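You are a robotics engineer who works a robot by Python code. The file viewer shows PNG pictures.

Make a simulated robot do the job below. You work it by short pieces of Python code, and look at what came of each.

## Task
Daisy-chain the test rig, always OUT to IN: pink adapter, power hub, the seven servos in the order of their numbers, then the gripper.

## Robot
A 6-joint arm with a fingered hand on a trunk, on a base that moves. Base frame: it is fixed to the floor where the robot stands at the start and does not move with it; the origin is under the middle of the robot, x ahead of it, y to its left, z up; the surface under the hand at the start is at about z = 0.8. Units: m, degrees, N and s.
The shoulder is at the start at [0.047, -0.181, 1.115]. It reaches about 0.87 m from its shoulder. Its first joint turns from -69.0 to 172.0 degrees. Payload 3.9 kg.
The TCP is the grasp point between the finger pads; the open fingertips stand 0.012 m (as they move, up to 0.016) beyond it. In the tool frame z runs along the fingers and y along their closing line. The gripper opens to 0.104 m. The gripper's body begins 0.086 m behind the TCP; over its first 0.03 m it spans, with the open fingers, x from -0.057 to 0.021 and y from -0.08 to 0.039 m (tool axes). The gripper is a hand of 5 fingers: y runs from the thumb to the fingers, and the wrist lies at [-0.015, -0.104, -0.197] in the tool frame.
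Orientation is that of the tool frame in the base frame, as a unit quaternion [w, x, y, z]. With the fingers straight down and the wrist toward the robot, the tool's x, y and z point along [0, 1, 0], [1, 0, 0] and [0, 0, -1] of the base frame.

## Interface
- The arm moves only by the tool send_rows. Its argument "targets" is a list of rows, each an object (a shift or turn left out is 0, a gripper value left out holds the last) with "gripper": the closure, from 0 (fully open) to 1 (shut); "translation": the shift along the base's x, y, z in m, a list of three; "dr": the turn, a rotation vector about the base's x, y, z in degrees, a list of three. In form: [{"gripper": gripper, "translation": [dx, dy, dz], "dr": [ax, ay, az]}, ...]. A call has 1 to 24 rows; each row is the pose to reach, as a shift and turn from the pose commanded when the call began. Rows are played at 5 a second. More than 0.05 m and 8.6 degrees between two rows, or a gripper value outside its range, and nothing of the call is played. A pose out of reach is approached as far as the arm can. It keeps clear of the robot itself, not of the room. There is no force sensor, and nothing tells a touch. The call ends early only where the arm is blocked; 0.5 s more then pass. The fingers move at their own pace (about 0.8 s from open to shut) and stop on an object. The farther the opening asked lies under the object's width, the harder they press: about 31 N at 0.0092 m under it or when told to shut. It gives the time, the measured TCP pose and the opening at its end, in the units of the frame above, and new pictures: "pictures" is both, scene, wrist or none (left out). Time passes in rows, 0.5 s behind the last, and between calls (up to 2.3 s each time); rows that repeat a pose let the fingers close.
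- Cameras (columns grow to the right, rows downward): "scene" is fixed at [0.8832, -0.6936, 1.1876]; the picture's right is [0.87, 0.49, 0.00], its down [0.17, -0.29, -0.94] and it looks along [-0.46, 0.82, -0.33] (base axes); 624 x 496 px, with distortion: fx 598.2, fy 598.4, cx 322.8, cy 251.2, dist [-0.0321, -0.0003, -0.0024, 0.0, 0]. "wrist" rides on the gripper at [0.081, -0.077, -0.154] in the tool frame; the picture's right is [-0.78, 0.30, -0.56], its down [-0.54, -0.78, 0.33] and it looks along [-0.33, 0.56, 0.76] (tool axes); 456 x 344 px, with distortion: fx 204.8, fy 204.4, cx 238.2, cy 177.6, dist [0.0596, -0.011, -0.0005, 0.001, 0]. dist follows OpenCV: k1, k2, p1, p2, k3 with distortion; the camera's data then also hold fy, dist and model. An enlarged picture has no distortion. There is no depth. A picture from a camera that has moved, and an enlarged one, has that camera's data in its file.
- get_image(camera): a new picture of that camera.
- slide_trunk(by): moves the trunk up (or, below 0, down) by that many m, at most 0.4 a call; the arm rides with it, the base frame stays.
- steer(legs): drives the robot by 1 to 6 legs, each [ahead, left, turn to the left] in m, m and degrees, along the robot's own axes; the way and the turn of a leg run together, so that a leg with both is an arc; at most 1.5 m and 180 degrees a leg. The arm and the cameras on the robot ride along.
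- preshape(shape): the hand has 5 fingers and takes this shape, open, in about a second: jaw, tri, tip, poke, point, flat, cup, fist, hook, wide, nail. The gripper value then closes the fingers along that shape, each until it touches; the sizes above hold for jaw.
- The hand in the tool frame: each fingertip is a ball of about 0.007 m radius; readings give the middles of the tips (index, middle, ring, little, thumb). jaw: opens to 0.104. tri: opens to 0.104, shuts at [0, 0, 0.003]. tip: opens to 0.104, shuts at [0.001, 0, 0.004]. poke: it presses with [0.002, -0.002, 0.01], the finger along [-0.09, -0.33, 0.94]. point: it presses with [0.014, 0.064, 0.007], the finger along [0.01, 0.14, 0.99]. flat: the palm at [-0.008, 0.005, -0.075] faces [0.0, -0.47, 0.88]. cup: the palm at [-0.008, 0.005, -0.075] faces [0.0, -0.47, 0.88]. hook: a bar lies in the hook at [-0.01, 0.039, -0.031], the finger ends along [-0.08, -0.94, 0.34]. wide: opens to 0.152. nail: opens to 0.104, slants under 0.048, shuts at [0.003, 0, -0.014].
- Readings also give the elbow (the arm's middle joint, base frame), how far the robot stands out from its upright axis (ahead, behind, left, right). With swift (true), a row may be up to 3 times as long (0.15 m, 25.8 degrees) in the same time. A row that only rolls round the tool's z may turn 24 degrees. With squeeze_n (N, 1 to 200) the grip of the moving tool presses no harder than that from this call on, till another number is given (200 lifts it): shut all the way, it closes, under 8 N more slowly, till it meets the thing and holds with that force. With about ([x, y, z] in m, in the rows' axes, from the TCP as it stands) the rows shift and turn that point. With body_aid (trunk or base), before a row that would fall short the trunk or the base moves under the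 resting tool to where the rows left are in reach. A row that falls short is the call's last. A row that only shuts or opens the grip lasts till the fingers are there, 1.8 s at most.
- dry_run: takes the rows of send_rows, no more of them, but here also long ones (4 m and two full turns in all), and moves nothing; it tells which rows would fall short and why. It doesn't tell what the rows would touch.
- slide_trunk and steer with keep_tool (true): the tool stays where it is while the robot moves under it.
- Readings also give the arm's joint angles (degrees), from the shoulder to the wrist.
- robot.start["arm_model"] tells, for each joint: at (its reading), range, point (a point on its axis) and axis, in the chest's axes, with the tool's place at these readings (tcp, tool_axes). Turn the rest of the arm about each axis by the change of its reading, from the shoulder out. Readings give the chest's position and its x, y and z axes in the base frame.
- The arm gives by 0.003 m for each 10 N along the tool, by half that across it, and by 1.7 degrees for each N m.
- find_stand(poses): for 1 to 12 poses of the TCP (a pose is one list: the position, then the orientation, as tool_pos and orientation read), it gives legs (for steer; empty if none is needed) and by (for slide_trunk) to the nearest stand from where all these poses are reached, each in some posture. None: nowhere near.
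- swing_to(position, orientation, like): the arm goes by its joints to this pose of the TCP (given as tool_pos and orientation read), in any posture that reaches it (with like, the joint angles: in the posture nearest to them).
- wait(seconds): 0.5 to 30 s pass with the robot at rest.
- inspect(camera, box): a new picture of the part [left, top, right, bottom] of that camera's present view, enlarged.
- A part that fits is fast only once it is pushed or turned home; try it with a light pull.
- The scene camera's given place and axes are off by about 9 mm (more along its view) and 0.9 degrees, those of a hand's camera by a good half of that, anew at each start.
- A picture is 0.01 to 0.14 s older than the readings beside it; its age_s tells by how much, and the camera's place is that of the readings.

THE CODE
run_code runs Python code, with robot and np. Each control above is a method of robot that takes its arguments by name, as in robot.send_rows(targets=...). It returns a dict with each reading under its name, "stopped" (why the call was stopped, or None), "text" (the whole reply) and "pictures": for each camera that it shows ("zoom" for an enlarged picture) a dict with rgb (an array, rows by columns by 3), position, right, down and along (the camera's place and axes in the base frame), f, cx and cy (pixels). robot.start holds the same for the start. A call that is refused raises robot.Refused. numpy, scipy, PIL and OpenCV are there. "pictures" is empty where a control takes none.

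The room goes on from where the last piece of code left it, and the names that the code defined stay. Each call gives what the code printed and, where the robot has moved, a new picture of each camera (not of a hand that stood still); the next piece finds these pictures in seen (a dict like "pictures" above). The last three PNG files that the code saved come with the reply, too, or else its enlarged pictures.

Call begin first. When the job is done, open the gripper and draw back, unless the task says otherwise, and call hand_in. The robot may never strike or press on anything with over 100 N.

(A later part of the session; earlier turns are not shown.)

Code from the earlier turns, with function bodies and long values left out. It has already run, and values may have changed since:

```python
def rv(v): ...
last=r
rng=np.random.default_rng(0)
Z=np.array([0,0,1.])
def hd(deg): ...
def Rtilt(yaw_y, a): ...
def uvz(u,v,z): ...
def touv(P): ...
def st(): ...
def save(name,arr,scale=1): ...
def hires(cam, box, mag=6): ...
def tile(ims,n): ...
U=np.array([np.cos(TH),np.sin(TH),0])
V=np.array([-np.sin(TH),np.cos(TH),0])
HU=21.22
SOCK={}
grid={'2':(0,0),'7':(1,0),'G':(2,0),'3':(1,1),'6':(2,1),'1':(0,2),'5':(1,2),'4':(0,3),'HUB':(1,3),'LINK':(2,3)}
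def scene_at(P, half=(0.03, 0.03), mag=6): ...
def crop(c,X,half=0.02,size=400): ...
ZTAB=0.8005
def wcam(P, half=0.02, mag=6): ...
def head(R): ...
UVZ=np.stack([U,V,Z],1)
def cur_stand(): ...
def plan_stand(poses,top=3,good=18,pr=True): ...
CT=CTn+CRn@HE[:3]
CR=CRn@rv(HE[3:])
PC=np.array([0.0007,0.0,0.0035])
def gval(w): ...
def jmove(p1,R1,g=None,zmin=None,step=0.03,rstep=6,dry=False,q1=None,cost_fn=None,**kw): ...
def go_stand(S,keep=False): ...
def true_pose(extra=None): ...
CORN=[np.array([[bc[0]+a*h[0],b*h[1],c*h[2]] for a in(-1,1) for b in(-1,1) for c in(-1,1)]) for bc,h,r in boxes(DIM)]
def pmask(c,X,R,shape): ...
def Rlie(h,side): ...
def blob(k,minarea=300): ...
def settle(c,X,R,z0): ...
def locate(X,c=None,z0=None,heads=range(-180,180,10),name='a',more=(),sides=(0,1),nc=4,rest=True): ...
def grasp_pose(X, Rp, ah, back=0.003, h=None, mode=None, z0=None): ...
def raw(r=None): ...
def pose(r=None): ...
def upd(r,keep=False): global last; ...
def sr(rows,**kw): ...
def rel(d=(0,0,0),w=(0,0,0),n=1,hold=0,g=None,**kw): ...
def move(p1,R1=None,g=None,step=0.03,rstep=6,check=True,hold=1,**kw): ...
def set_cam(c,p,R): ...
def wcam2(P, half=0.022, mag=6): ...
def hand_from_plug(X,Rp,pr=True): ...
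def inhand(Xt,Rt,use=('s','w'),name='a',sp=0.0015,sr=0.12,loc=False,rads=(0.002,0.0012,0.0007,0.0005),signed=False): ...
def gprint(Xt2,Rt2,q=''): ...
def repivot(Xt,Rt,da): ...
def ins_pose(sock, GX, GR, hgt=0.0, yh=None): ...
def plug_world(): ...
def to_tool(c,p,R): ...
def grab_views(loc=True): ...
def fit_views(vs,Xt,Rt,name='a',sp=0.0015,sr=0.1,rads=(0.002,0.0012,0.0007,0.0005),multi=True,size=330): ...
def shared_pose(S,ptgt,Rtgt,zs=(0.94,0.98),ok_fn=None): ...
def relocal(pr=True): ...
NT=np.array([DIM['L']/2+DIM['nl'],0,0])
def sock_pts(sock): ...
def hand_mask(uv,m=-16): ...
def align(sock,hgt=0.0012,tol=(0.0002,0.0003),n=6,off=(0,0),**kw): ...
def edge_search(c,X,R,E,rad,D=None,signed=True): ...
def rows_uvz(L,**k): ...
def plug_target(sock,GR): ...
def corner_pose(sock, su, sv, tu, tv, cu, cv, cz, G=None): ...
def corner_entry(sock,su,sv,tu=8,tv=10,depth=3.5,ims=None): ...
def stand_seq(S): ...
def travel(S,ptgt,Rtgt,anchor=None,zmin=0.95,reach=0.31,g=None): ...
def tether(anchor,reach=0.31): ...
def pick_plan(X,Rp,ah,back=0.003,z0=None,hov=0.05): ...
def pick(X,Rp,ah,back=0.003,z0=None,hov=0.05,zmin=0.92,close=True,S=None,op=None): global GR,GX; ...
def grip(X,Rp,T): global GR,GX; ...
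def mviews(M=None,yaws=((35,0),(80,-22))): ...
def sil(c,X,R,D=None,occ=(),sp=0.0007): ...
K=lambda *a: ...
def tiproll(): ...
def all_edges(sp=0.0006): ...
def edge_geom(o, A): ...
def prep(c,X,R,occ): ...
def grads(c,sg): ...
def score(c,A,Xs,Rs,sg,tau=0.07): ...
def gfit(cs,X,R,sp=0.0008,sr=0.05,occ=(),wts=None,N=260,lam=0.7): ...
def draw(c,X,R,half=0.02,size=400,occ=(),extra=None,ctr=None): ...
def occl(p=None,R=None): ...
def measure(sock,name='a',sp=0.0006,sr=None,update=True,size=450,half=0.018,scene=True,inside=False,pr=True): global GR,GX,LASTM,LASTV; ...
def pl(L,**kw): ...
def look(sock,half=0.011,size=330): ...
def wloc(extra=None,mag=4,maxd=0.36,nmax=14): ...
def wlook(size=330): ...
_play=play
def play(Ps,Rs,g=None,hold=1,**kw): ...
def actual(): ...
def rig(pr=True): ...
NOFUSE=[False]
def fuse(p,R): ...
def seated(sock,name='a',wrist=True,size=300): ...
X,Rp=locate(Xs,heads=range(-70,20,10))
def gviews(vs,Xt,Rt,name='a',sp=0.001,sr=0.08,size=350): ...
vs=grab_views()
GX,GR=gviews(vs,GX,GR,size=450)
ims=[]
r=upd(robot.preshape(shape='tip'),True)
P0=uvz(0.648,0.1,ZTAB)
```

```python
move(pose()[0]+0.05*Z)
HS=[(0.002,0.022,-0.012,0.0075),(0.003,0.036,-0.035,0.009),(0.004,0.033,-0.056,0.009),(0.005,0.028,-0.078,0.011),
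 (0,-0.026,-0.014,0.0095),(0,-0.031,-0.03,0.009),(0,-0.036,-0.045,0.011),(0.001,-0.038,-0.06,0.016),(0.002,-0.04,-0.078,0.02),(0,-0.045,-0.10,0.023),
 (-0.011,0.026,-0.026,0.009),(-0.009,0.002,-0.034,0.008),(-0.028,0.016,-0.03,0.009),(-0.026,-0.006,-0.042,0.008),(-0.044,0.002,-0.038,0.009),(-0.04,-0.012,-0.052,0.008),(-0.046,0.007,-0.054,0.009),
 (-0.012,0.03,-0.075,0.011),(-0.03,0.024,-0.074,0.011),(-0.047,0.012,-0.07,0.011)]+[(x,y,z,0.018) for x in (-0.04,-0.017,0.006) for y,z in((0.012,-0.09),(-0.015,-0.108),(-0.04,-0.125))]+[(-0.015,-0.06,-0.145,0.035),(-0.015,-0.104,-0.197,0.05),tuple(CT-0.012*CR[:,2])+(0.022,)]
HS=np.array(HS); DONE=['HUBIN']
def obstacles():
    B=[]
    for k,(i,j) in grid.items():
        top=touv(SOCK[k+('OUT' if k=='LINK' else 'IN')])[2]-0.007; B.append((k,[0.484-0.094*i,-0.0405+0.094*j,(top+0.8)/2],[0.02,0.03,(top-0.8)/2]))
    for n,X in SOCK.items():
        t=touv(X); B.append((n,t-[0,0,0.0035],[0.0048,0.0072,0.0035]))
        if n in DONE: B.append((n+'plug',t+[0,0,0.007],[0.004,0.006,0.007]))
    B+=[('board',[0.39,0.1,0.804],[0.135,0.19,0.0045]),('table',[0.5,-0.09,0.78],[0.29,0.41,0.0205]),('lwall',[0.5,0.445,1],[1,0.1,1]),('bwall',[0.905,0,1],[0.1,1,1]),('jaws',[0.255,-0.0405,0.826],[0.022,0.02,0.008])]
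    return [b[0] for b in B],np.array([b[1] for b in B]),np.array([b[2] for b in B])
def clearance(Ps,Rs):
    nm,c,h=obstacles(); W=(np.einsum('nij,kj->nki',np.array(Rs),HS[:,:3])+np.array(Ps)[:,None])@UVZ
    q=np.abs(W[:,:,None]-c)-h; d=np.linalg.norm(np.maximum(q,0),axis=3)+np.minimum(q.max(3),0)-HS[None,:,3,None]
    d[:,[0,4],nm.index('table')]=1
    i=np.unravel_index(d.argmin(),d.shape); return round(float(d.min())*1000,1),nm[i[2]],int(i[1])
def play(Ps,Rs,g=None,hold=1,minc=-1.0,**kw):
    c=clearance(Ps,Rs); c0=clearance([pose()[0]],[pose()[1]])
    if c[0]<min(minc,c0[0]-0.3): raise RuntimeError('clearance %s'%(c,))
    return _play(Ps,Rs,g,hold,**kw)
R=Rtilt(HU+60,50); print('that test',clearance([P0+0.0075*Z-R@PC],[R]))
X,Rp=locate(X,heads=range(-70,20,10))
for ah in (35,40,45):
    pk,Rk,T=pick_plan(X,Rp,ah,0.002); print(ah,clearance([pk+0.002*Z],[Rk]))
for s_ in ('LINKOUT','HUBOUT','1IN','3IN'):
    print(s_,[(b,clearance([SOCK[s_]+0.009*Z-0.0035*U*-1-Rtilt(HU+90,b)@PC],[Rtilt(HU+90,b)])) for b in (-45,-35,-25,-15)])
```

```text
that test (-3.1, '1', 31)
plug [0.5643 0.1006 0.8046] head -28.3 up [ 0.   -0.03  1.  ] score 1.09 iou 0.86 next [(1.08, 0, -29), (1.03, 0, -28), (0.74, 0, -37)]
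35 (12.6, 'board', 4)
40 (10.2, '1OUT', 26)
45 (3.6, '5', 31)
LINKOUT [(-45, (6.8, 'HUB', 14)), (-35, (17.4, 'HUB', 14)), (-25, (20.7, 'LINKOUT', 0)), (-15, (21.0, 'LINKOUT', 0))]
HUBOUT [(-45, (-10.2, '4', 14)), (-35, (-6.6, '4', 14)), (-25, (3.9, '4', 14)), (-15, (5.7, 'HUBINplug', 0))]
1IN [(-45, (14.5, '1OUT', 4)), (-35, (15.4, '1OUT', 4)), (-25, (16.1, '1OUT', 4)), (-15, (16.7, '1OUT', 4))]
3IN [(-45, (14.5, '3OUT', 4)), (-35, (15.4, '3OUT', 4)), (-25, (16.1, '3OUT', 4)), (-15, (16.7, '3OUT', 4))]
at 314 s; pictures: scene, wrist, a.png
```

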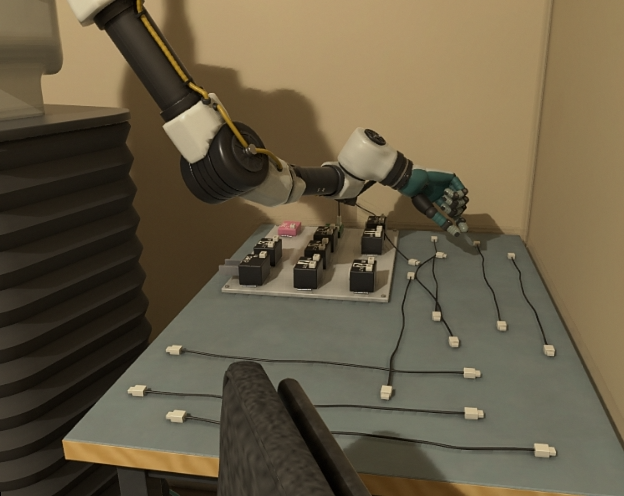

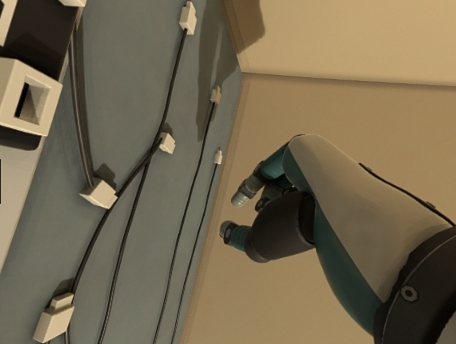

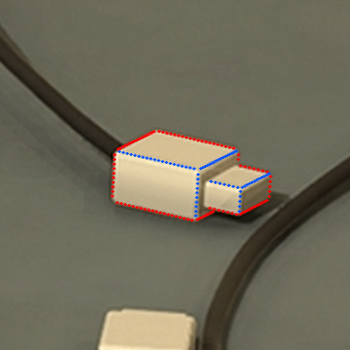

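```python
SQ=7
def pick_plan(X,Rp,ah,back=0.003,z0=None,hov=0.05):
    T=abs(Rp[2,1])>abs(Rp[2,2]); z0=ZTAB if z0 is None else z0
    pk,Rk=grasp_pose(X,Rp,ah,back); h=(pk+Rk@PC)[2]-z0; hh=max(h,0.0072) if T else max(h,0.0062); pk[2]+=hh-h
    return pk,Rk,T
def grip(X,Rp,T,lift=0.02):
    global GX,GR
    p,R=pose(); rel(g=1.0,squeeze_n=SQ); rel(hold=3)
    n=Rp[:,0]; k=2 if T else 1; y=R[:,1]-n*(R[:,1]@n); y/=np.linalg.norm(y); R2=np.zeros((3,3)); R2[:,0]=n; R2[:,k]=y*np.sign(Rp[:,k]@y); R2[:,3-k]=np.cross(n,R2[:,k])*(1 if k==1 else -1)
    p=p+max(0,ZTAB+0.0076-(p+R@PC)[2])*Z
    GX,GR=R.T@(X-p),R.T@R2; GX[1]=0.0005; print(tiproll(),end=' -> ')
    rel([0,0,lift],n=4,hold=1); print(tiproll()); gprint(GX,GR)
    f=np.array(last['fingertips']); return np.linalg.norm(f[0]-f[4])>0.0145
pk,Rk,T=pick_plan(X,Rp,42,0.002); print(clearance([pk+0.002*Z],[Rk]))
move(pose()[0]+0.0*Z,Rk)
pick(X,Rp,42,back=0.002,S=cur_stand(),zmin=0.86,hov=0.04)
vs=grab_views(); GX,GR=gviews(vs,GX,GR,size=450); print(tiproll())
```

```text
(8.1, '1OUT', 26)
hand corr [ 0.3 -0.1  1.1] [(65, 69)]
hand corr [-0. -0.  0.] [(67, 69)]
tips d 22.3 roll 4.8 ny -0.9 -> tips d 22.9 roll 3.4 ny -1.5
in hand [1.3 0.5 7.7] W a 41.9 n.y 0.1 roll -0.0 pinch in plug [-2.4 -0.5  3.5] 
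reloc [ 0.9 -0.9 -1.4] 4 0.22
in hand [ 1.6 -1.4  9.5] W a 42.9 n.y 1.2 roll -5.2 pinch in plug [-3.4  1.9  4.9] [(0.72, 79), (0.54, 48)]
tips d 22.9 roll 3.4 ny -2.7
at 321 s; pictures: scene, wrist, a.png
```

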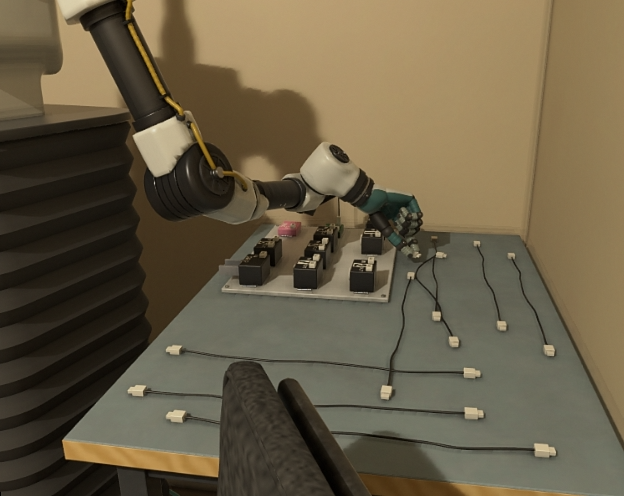

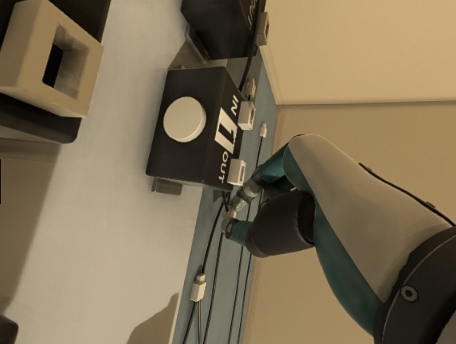

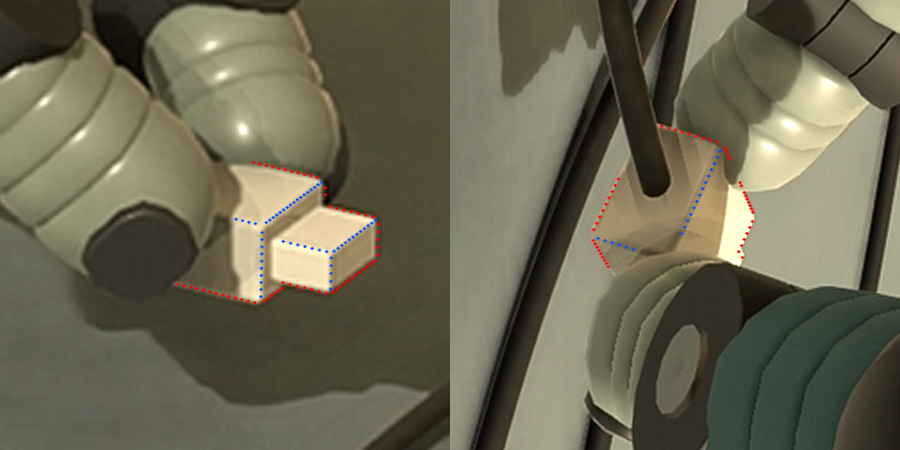

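```python
def rest_pose(xy,hdg,pitch,gap=0.0,z0=None):
    # tool pose that holds the plug at this heading, nose down by pitch, lowest point gap over the surface, nose tip over xy
    T=abs(GR[1,2])>abs(GR[1,1]); k=2 if T else 1; y=hd(HU+hdg+90); n=np.cos(np.radians(pitch))*hd(HU+hdg)-np.sin(np.radians(pitch))*Z
    Rp=np.zeros((3,3)); Rp[:,0]=n; Rp[:,k]=y*np.sign(GR[1,k]); Rp[:,3-k]=np.cross(n,Rp[:,k])*(1 if k==1 else -1)
    low=min((K_@Rp.T)[:,2].min() for K_ in CORN); X=np.array(xy,float)-Rp@NT; X[2]=(ZTAB if z0 is None else z0)+gap-low; R=Rp@GR.T
    return X-R@GX,R,X,Rp
tipxy=X+Rp@NT-0.006*Rp[:,0]-0.001*Rp[:,1]+0.0*U; hdg=head(Rp)
tipxy=tipxy+0.004*U+0.012*V
for pit,gap in ((40,0.003),(45,0.0005),(22,0.0003)):
    p,R,Xr,Rr=rest_pose(tipxy,hdg,pit,gap); move(p,R,step=0.006)
print(tiproll()); ims=[crop(scene_at(Xr,(0.035,0.035)),Xr,0.03,400)['rgb']]
rel(g=gval(0.019),hold=2); ims.append(crop(scene_at(Xr,(0.035,0.035)),Xr,0.03,400)['rgb']); ims.append(crop(wcam([Xr],0.03),Xr,0.03,400)['rgb'])
save('a',np.hstack(ims))
```

```text
tips d 22.4 roll 2.2 ny -2.9
at 327 s; pictures: scene, wrist, a.png
```

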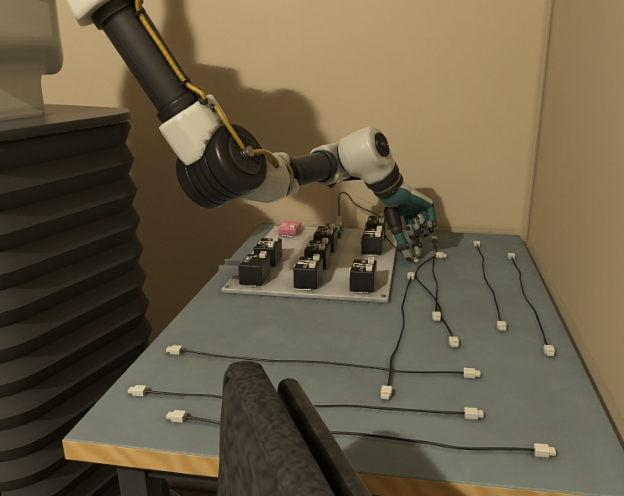

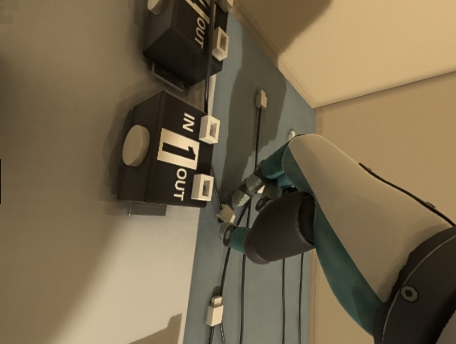

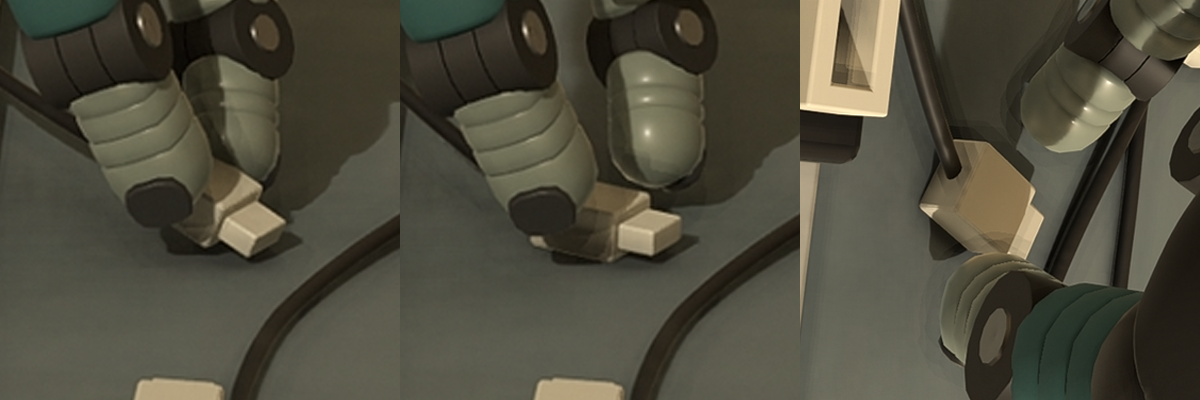

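```python
rel(g=gval(0.024),hold=1); move(pose()[0]+0.035*Z)
X,Rp=locate(Xr,heads=range(-70,30,10))
for ah in (42,45,48,51):
    pk,Rk,T=pick_plan(X,Rp,ah,0.002); print(ah,clearance([pk+0.002*Z],[Rk]))
```

```text
plug [0.562  0.1143 0.8046] head -27.3 up [ 0.   -0.03  1.  ] score 1.13 iou 0.89 next [(1.12, 0, -28), (1.08, 0, -27), (0.84, 0, -28)]
42 (3.8, '1', 7)
45 (0.8, '1OUT', 8)
48 (-3.7, '5', 31)
51 (-8.6, '5', 31)
at 329 s; pictures: scene, wrist, a.png
```

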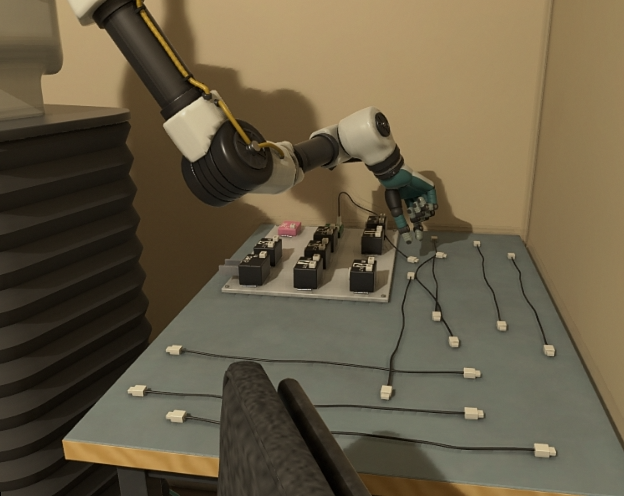

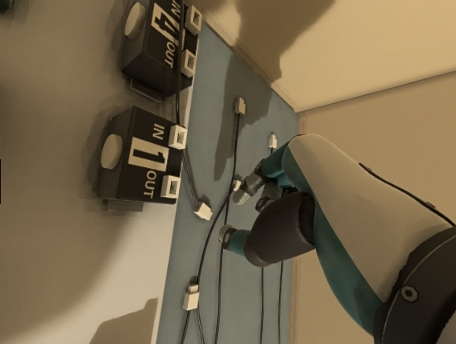

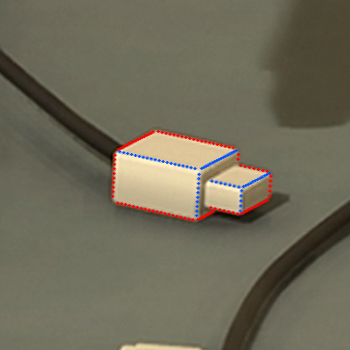

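```python
pick(X,Rp,41,back=0.002,S=cur_stand(),zmin=0.84,hov=0.03)
move(pose()[0]+0.05*Z)
def held_pose(Xc,hdg,pitch,ref):
    # tool pose with the plug point ref (plug axes: along, up) at Xc
    T=abs(GR[1,2])>abs(GR[1,1]); k=2 if T else 1; y=hd(HU+hdg+90); n=np.cos(np.radians(pitch))*hd(HU+hdg)-np.sin(np.radians(pitch))*Z; up=np.cross(n,y)
    Rp=np.zeros((3,3)); Rp[:,0]=n; Rp[:,k]=y*np.sign(GR[1,k]); Rp[:,3-k]=np.cross(n,Rp[:,k])*(1 if k==1 else -1)
    X=Xc-ref[0]*n-ref[1]*up; R=Rp@GR.T; return X-R@GX,R
E=SOCK['1OUT']+0.0048*U
p,R=held_pose(E+0.012*Z,0,5,(-0.005,-0.004)); print(clearance([p-0.016*Z],[R])); plan_stand([(p,R),(p-0.016*Z,R)],1)
```

```text
hand corr [0.3 0.2 0.7] [(45, 81)]
hand corr [0.2 0.2 0. ] [(32, 69)]
tips d 22.9 roll 5.9 ny 3.0 -> tips d 23.3 roll 2.7 ny -3.6
in hand [1.8 0.5 7.2] W a 41.0 n.y -0.1 roll 0.0 pinch in plug [-1.6 -0.5  3.5] 
(9.1, '1IN', 0)
feasible 188 current 23
   [-0.049 -0.171 95.4    0.199] 23 [[-6, 27, 101, 0, -50, -14], [-6, 26, 98, -1, -47, -15]]
at 337 s; pictures: scene, wrist, 1401_zoom.png, 1403_zoom.png
```

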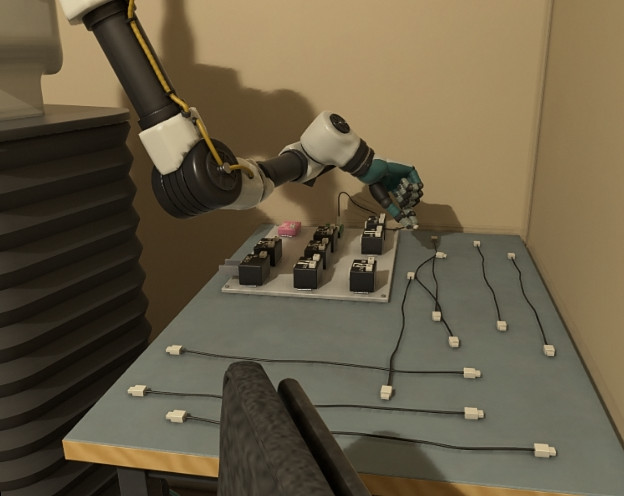

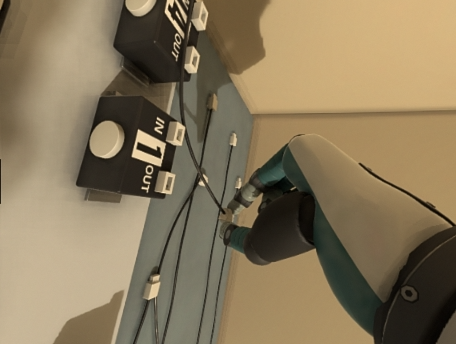

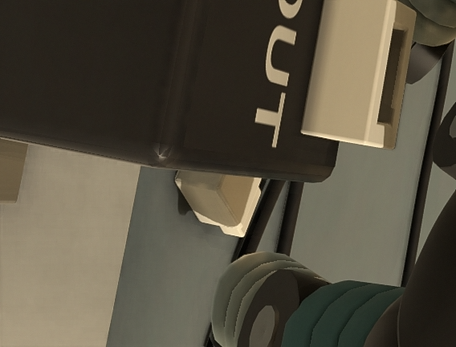

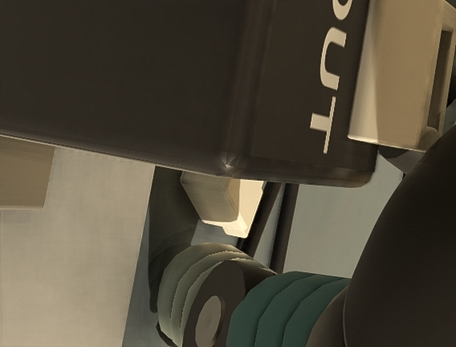

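```python
move(p+0.01*Z,R); move(*held_pose(E+0.005*Z,0,5,(-0.005,-0.004)))
vs=grab_views(); GX,GR=gviews(vs,GX,GR,size=450); print(tiproll())
```

```text
reloc [-0.3  0.7  0.4] 14 0.13
in hand [ 4.  -1.3  7.1] W a 45.3 n.y -7.1 roll -1.5 pinch in plug [-0.4  1.4  4.8] [(0.53, 39), (0.38, 51)]
tips d 22.4 roll 5.2 ny 8.4
at 340 s; pictures: scene, wrist, a.png
```

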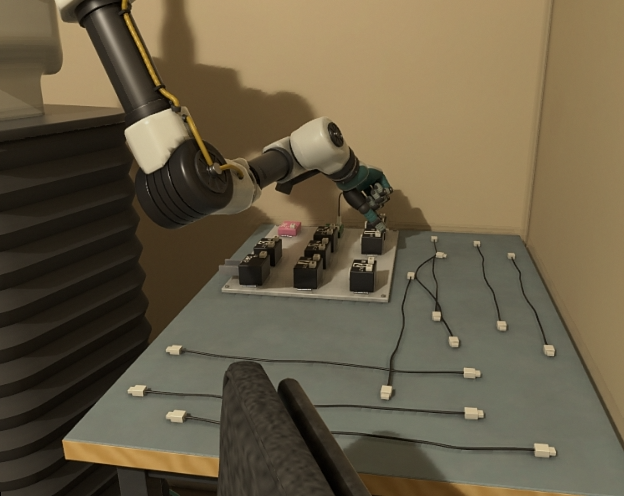

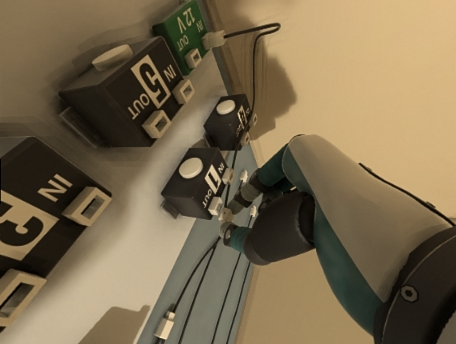

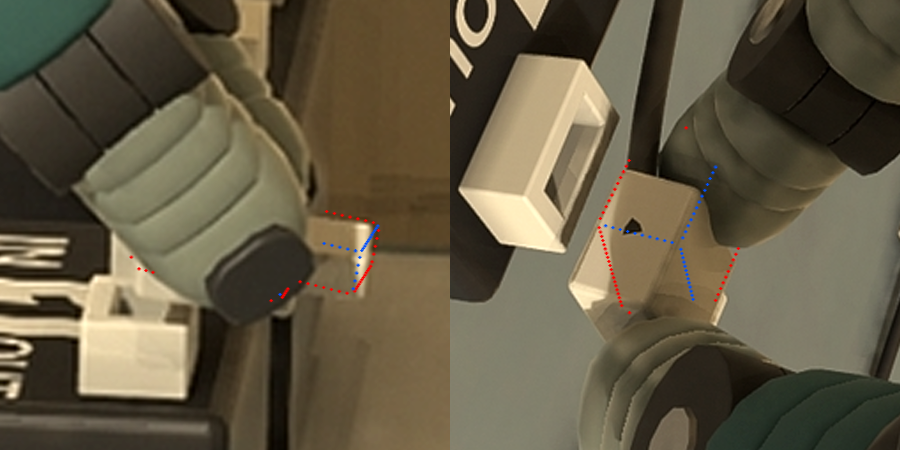

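```python
w=hires('wrist',[150,10,330,290],3); save('b',w['rgb'])
s=scene_at(uvz(0.48,0.17,0.86),(0.11,0.08),5); save('c',s['rgb'])
best=None
for k in range(4):
    X1,R1=GX+rng.normal(0,0.001,3)+np.array([0.001,-0.001,0]),GR@rv(rng.normal(0,0.12,3))
    o=gfit(vs,X1,R1,0.0015,0.15,occl(np.zeros(3),np.eye(3))); gprint(*o)
    if best is None or sum((a-0.25)*b for a,b in o[2])>best[0]: best=(sum((a-0.25)*b for a,b in o[2]),o)
GX,GR=gviews(vs,*best[1][:2],sp=0.0005,sr=0.04,size=400)
```

```text
in hand [ 7.5 -0.2  7.5] W a 70.2 n.y -28.4 roll 6.6 pinch in plug [-1.4 -1.6  7.6] [(0.47, 58), (0.46, 96)]
in hand [ 4.  -1.7  7.1] W a 45.5 n.y -8.0 roll -3.2 pinch in plug [-0.5  1.9  4.8] [(0.55, 41), (0.37, 51)]
in hand [ 3.7 -1.9  6.4] W a 50.3 n.y -8.8 roll -5.4 pinch in plug [-0.7  2.2  4. ] [(0.62, 33), (0.37, 50)]
in hand [ 4.2 -6.1  7.3] W a 40.6 n.y -1.3 roll -4.7 pinch in plug [0.1 6.5 4.7] [(0.59, 56), (0.57, 58)]
in hand [ 4.2 -6.1  7.5] W a 40.0 n.y -2.1 roll -3.4 pinch in plug [-0.2  6.4  4.9] [(0.59, 58), (0.59, 58)]
at 340 s; pictures: b.png, c.png, a.png
```

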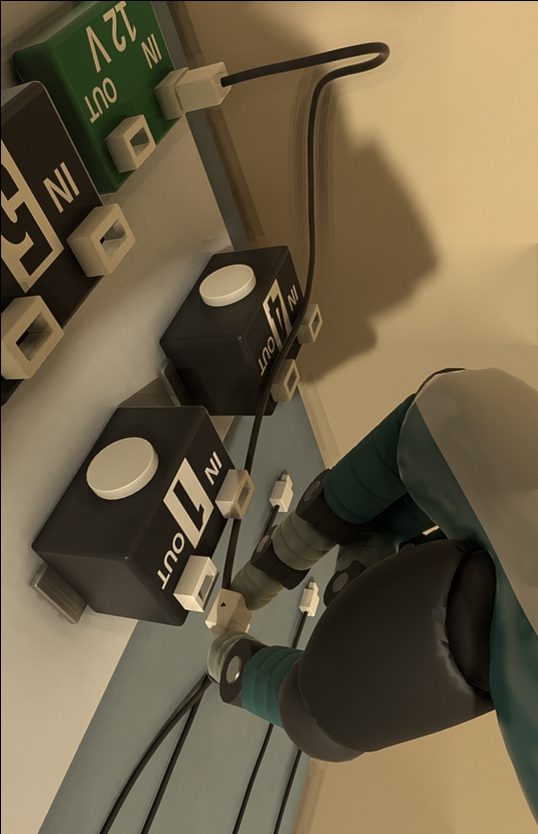

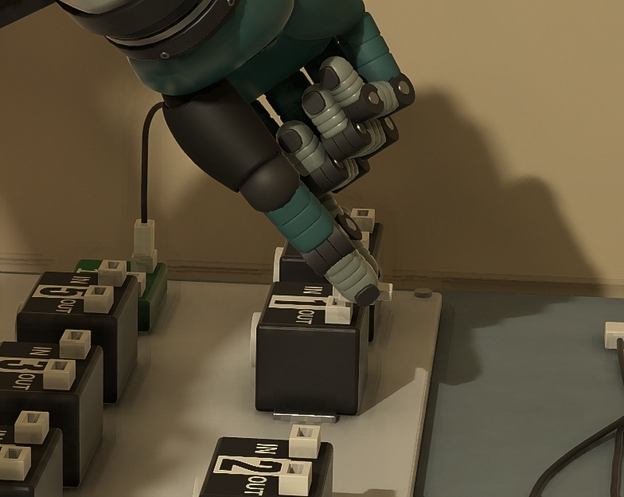

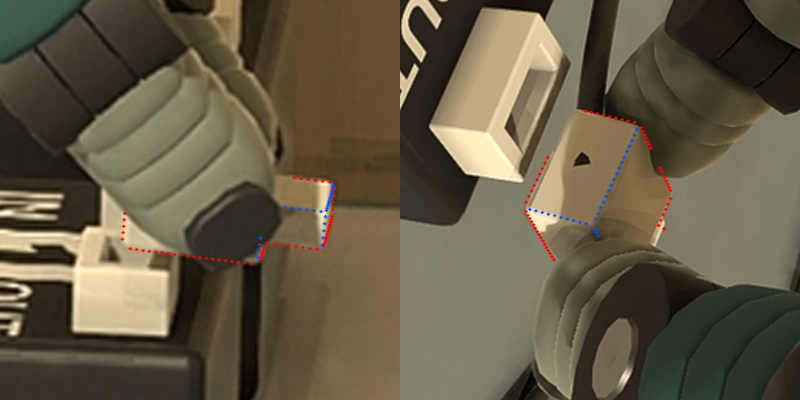

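```python
print(last['fingertips'])
p,R=pose(); Rn=Rtilt(HU+25,35)
move(p+0.015*Z); move(uvz(0.53,0.07,0.88),Rn,step=0.015); print(last['fingertips'])
vs=grab_views(); GX[1]=(last['fingertips'][0][1]+last['fingertips'][4][1])/2
GX,GR=gviews(vs,GX,GR,sp=0.0015,sr=0.12,size=450); print(tiproll())
```

```text
[[0.0014, 0.0056, 0.0042], [-0.0093, -0.0044, -0.0545], [-0.0254, -0.0055, -0.0611], [-0.0368, -0.0078, -0.066], [-0.0004, -0.0167, 0.0031]]
[[0.0014, 0.0056, 0.0042], [-0.0093, -0.0044, -0.0545], [-0.0254, -0.0055, -0.0611], [-0.0368, -0.0078, -0.066], [-0.0004, -0.0167, 0.0031]]
reloc [1.8 0.8 0.1] 5 0.13
in hand [ 4.3 -6.2  7.3] W a 40.3 n.y 1.2 roll -4.4 pinch in plug [0.4 6.6 4.8] [(0.57, 81), (0.61, 60)]
tips d 22.4 roll 5.1 ny 0.5
at 343 s; pictures: scene, wrist, a.png
```

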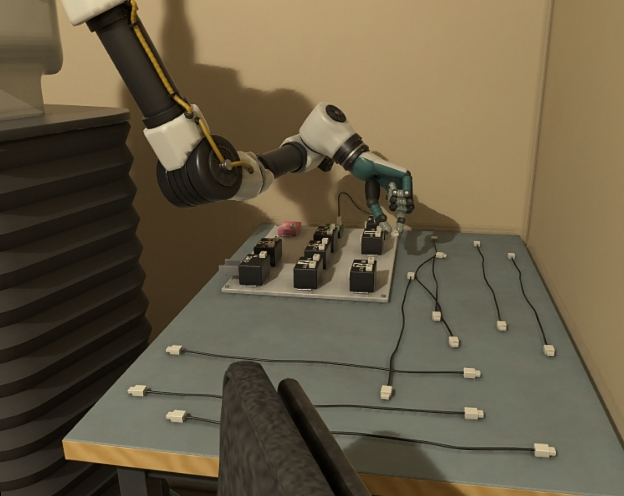

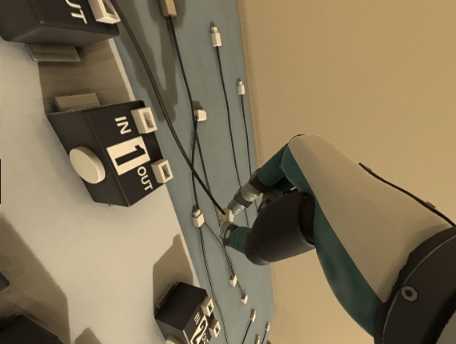

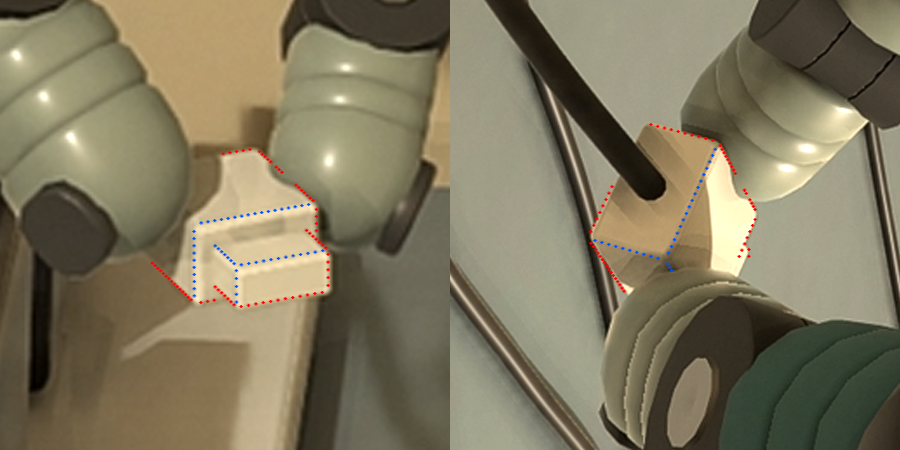

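```python
def pinch():
    f=np.array(last['fingertips']); return np.array([PC[0],(f[0,1]+f[4,1])/2,PC[2]])
def repivot(Xt,Rt,da):
    Ry=rv([0,np.radians(da),0]); return PC+Ry@(Xt-PC),Ry@Rt
C=SOCK['1OUT']+0.0044*U-0.0068*V
p,R=held_pose(C,-50,2,(-0.0035,-0.004)); print(clearance([p-0.007*Z],[R]))
move(p+0.012*Z,R,step=0.015); relocal(); move(p+0.001*Z,R); relocal(); move(p-0.0007*Z,R); NOFUSE[0]=True
def snap2(size=330):
    p,R=pose(); X=p+R@GX; s=scene_at(X,(0.025,0.025)); return np.vstack([draw(s,X,R@GR,0.018,size,occ=occl()),wlook(size)])
ims=[snap2()]; rel(g=1.0,squeeze_n=2,hold=1); n=hd(HU-50)
for k in range(3):
    rel(-0.002*Z+0.0006*n,n=2,hold=1); ims.append(snap2()); print(tiproll())
save('a',np.hstack(ims))
```

```text
(11.3, '1OUT', 4)
reloc [ 0.2 -1.1 -0.5] 8 0.15
reloc [-0.7 -0.3  0.2] 8 0.17
tips d 22.4 roll 5.6 ny -0.2
tips d 23.6 roll 7.3 ny 1.0
tips d 19.9 roll 8.4 ny 5.1
at 350 s; pictures: scene, wrist, a.png
```

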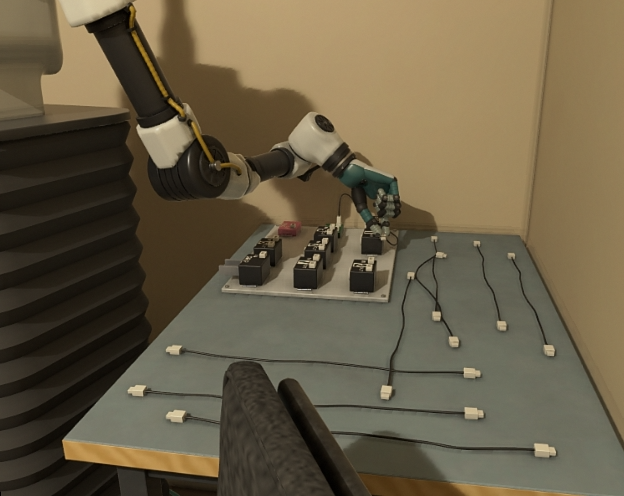

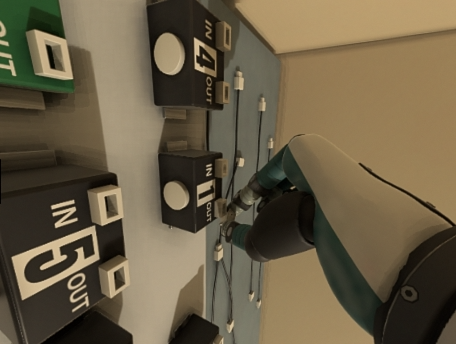

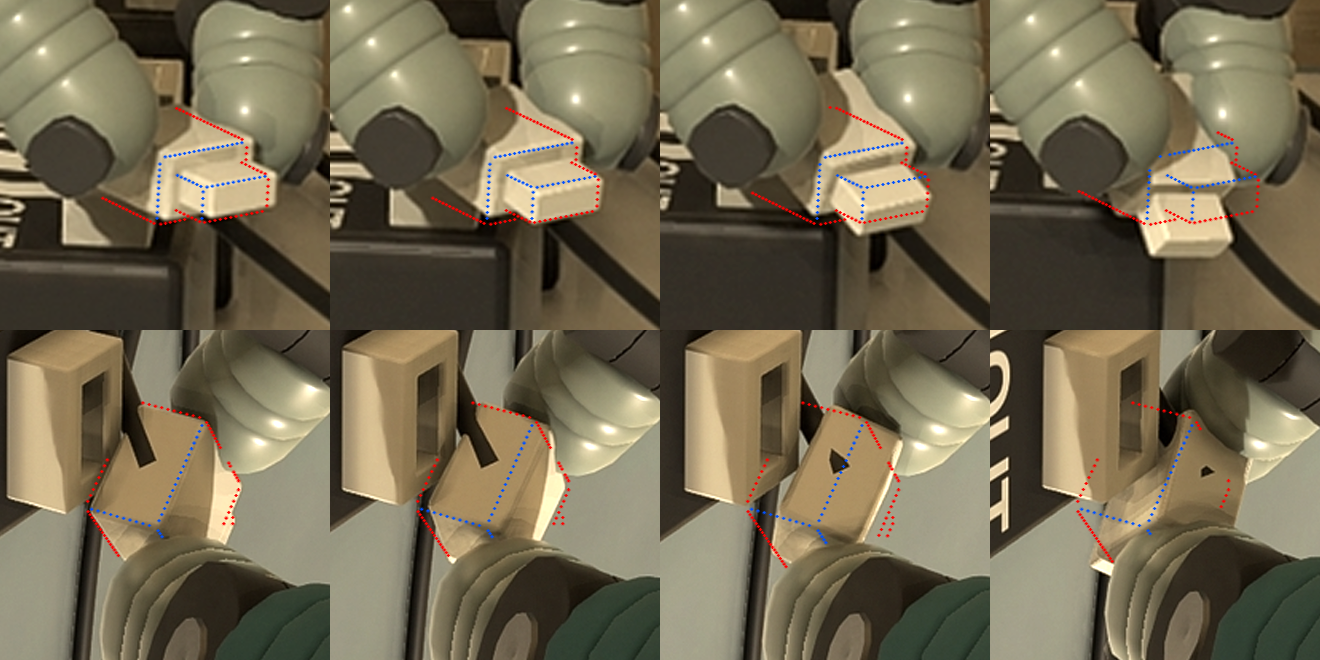

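```python
rel(g=1.0,squeeze_n=6,hold=2); print(tiproll()); rel(0.004*n+0.01*Z,n=3,hold=1); NOFUSE[0]=False
move(uvz(0.53,0.07,0.885),Rtilt(HU+35,20),step=0.015); print(last['fingertips'],tiproll())
def gmulti(vs,Xt,Rt,k=5,sp=0.0015,sr=0.15,name='a',size=400,das=None):
    oc=occl(np.zeros(3),np.eye(3)); best=None
    for i in range(k):
        X1,R1=(Xt,Rt) if das is None else repivot(Xt,Rt,das[i%len(das)])
        if i>=(1 if das is None else len(das)): X1,R1=X1+rng.normal(0,sp*0.7,3),R1@rv(rng.normal(0,sr*0.7,3))
        o=gfit(vs,X1,R1,sp,sr,oc,N=160); s=sum((a-0.3)*b for a,b in o[2])
        if best is None or s>best[0]: best=(s,o)
    return gviews(vs,*best[1][:2],sp=0.0005,sr=0.04,size=size,name=name)
vs=grab_views(); n0=GR[:,0]; GXs=PC+np.array([0,pinch()[1],0])+0.001*n0+0.002*np.array([n0[2],0,-n0[0]])
GX,GR=gmulti(vs,GXs,GR,das=(15,25,35,45),k=6,size=450)
```

```text
tips d 18.5 roll 5.6 ny 6.4
[[0.0018, 0.0031, 0.0028], [-0.0088, -0.004, -0.053], [-0.0248, -0.0058, -0.0606], [-0.036, -0.0077, -0.0663], [-0.0012, -0.0152, 0.003]] tips d 18.5 roll 5.6 ny 6.4
reloc [ 1.  -0.5 -0.1] 5 0.13
in hand [ 3.5 -7.1  4.9] W a 81.4 n.y -1.3 roll 4.1 pinch in plug [-1.2  6.9  3.5] [(0.55, 68), (0.58, 59)]
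at 353 s; pictures: scene, wrist, a.png
```

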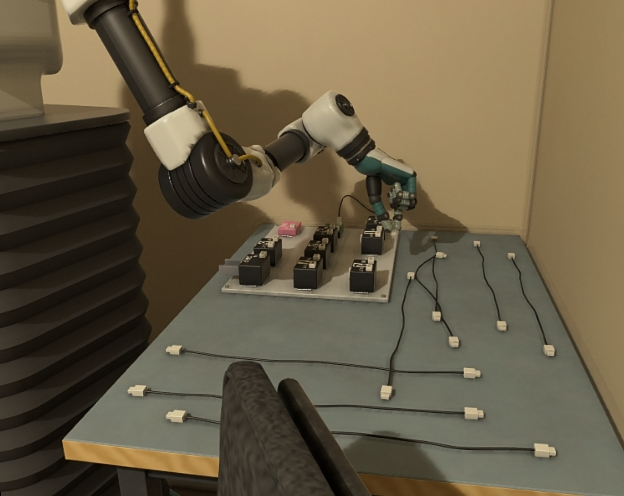

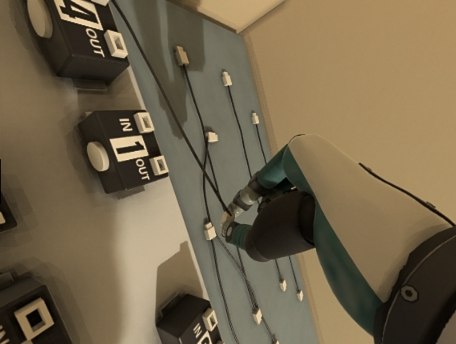

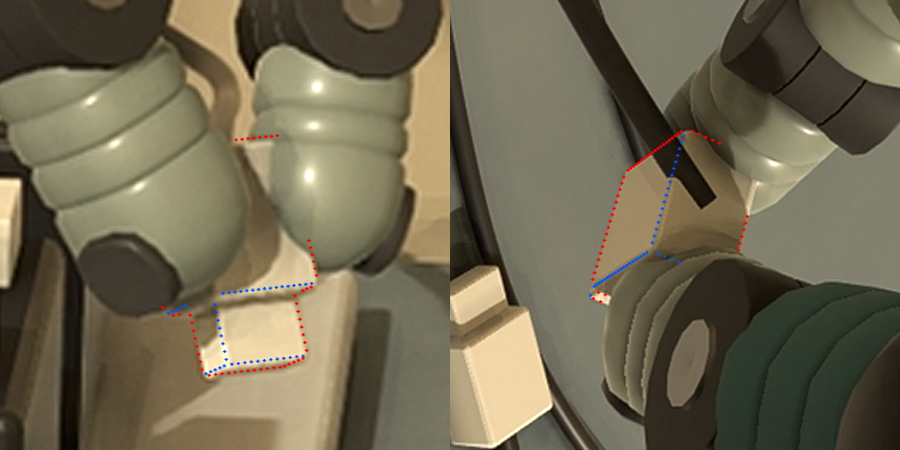

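```python
sock='LINKOUT'; anchor=SOCK['HUBIN']+0.014*Z
S,sc,Qs=plan_stand([ins_pose(sock,GX,GR,-0.007),ins_pose(sock,GX,GR,0.1)],2)
p,R=ins_pose(sock,GX,GR,0.12); print(jmove(p,R,dry=True,zmin=0.97,cost_fn=tether(anchor,0.29)))
```

```text
feasible 137 current -99
   [-0.08 -0.17 95.    0.2 ] 30 [[10, 14, 93, 30, -66, -10], [13, 18, 107, 32, -82, -1]]
   [ -0.045  -0.17  105.      0.2  ] 19 [[-3, 23, 104, 29, -61, 5], [-1, 33, 119, 34, -74, 17]]
q1 [ 13.  14. 113.  27. -87.   1.] viol 0.00 z 0.885..0.993 u 0.31..0.53 v 0.07..0.23 det 0.45
[[0.5308 0.0697 0.8851]
 [0.5173 0.0944 0.9178]
 [0.4977 0.1161 0.9457]
 [0.4734 0.1352 0.9678]
 [0.4457 0.1524 0.9833]
 [0.4157 0.1692 0.9917]
 [0.3838 0.1868 0.9926]
 [0.3495 0.2068 0.9854]
 [0.3114 0.2301 0.9692]]
at 353 s; pictures: none, as the robot has not moved
```

```python
go_stand(np.array([-0.08,-0.17,95.4,0.2]),keep=True)
jmove(p,R,zmin=0.97,cost_fn=tether(anchor,0.29)); print(tiproll())
move(*ins_pose(sock,GX,GR,0.03),step=0.015); st(); print(tiproll())
s=scene_at(uvz(0.37,0.22,0.88),(0.13,0.1),4); save('b',s['rgb'])
GX[1]+=0; measure(sock,sp=0.001,sr=(0.08,0.08,0.08)); gprint(GX,GR)
```

```text
stand [-0.074 -0.167 95.2    0.199]
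tips d 18.5 roll 9.2 ny 3.3
t 359.0 uvz [0.3113 0.2304 0.8794] w 0.0018 q [9.2, 16.2, 0.0, 100.4, 29.7, -71.8, -5.8] base [-0.0085, -0.1826, 95.2] trunk [-0.424, 0.033]
tips d 18.5 roll 9.2 ny 3.3
tip-sock [-1.23  0.84 30.  ] tilt [-2.1 -1. ] yaw -0.0 [(0.52, 30), (0.64, 58)] loc 5 | vs rigid [-0.1  0.3 -0.9] tips d 18.5 roll 9.2 ny 3.3
in hand [ 3.  -6.6  5.8] W a 83.4 n.y -2.6 roll 4.1 pinch in plug [-2.3  6.3  3.1]
at 359 s; pictures: scene, wrist, b.png, a.png
```

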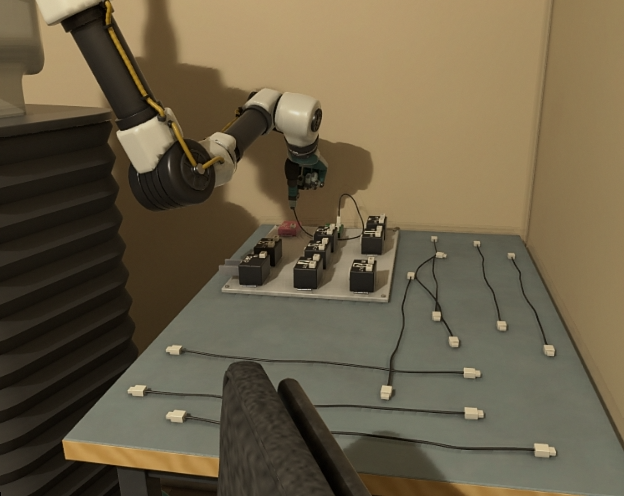

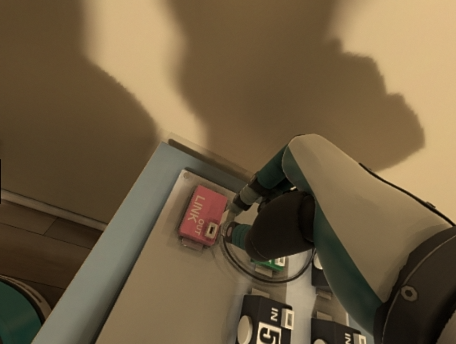

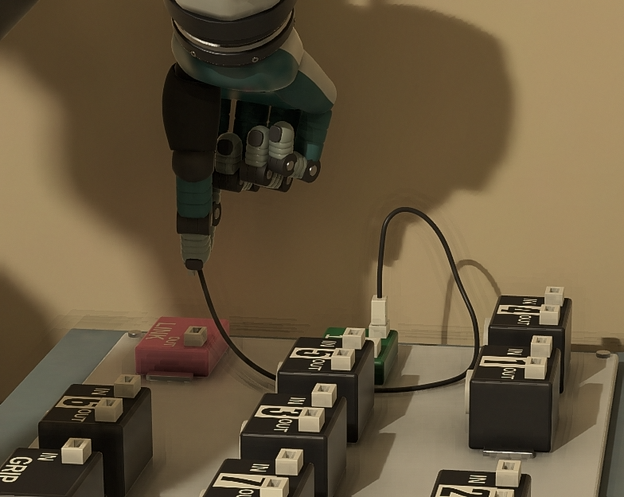

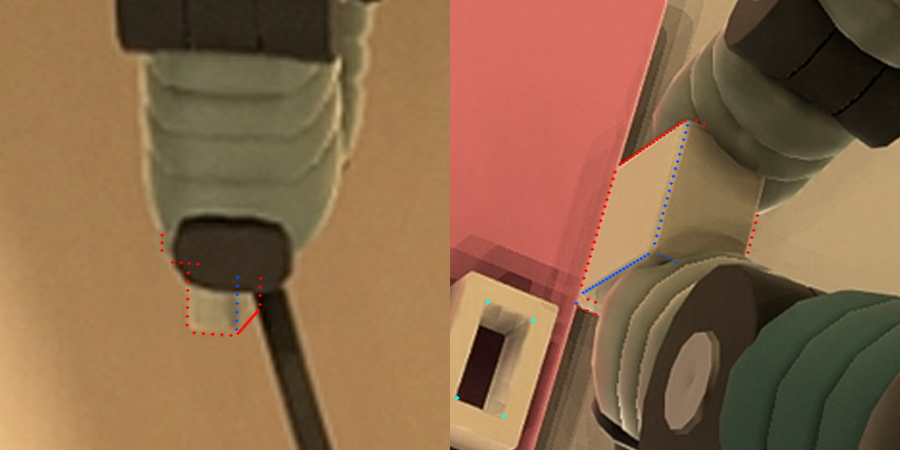

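```python
move(*ins_pose(sock,GX,GR,0.010),step=0.007); measure(sock,name='b',sp=0.0006,sr=(0.05,0.05,0.05))
move(*ins_pose(sock,GX,GR,0.002),step=0.004); measure(sock,sp=0.0004,sr=(0.03,0.03,0.03))
```

```text
tip-sock [-0.58  0.14 10.5 ] tilt [-0.2 -0.7] yaw -0.2 [(0.53, 28), (0.62, 58)] loc 4 | vs rigid [ 0. -0. -0.] tips d 18.5 roll 9.2 ny 4.3
tip-sock [ 1.31 -1.22  0.99] tilt [ 0.8 -0.7] yaw -0.1 [(0.61, 31), (0.64, 57)] loc 4 | vs rigid [ 0.3 -0.1 -0.5] tips d 18.5 roll 9.2 ny 5.0
at 361 s; pictures: scene, wrist, b.png, a.png
```

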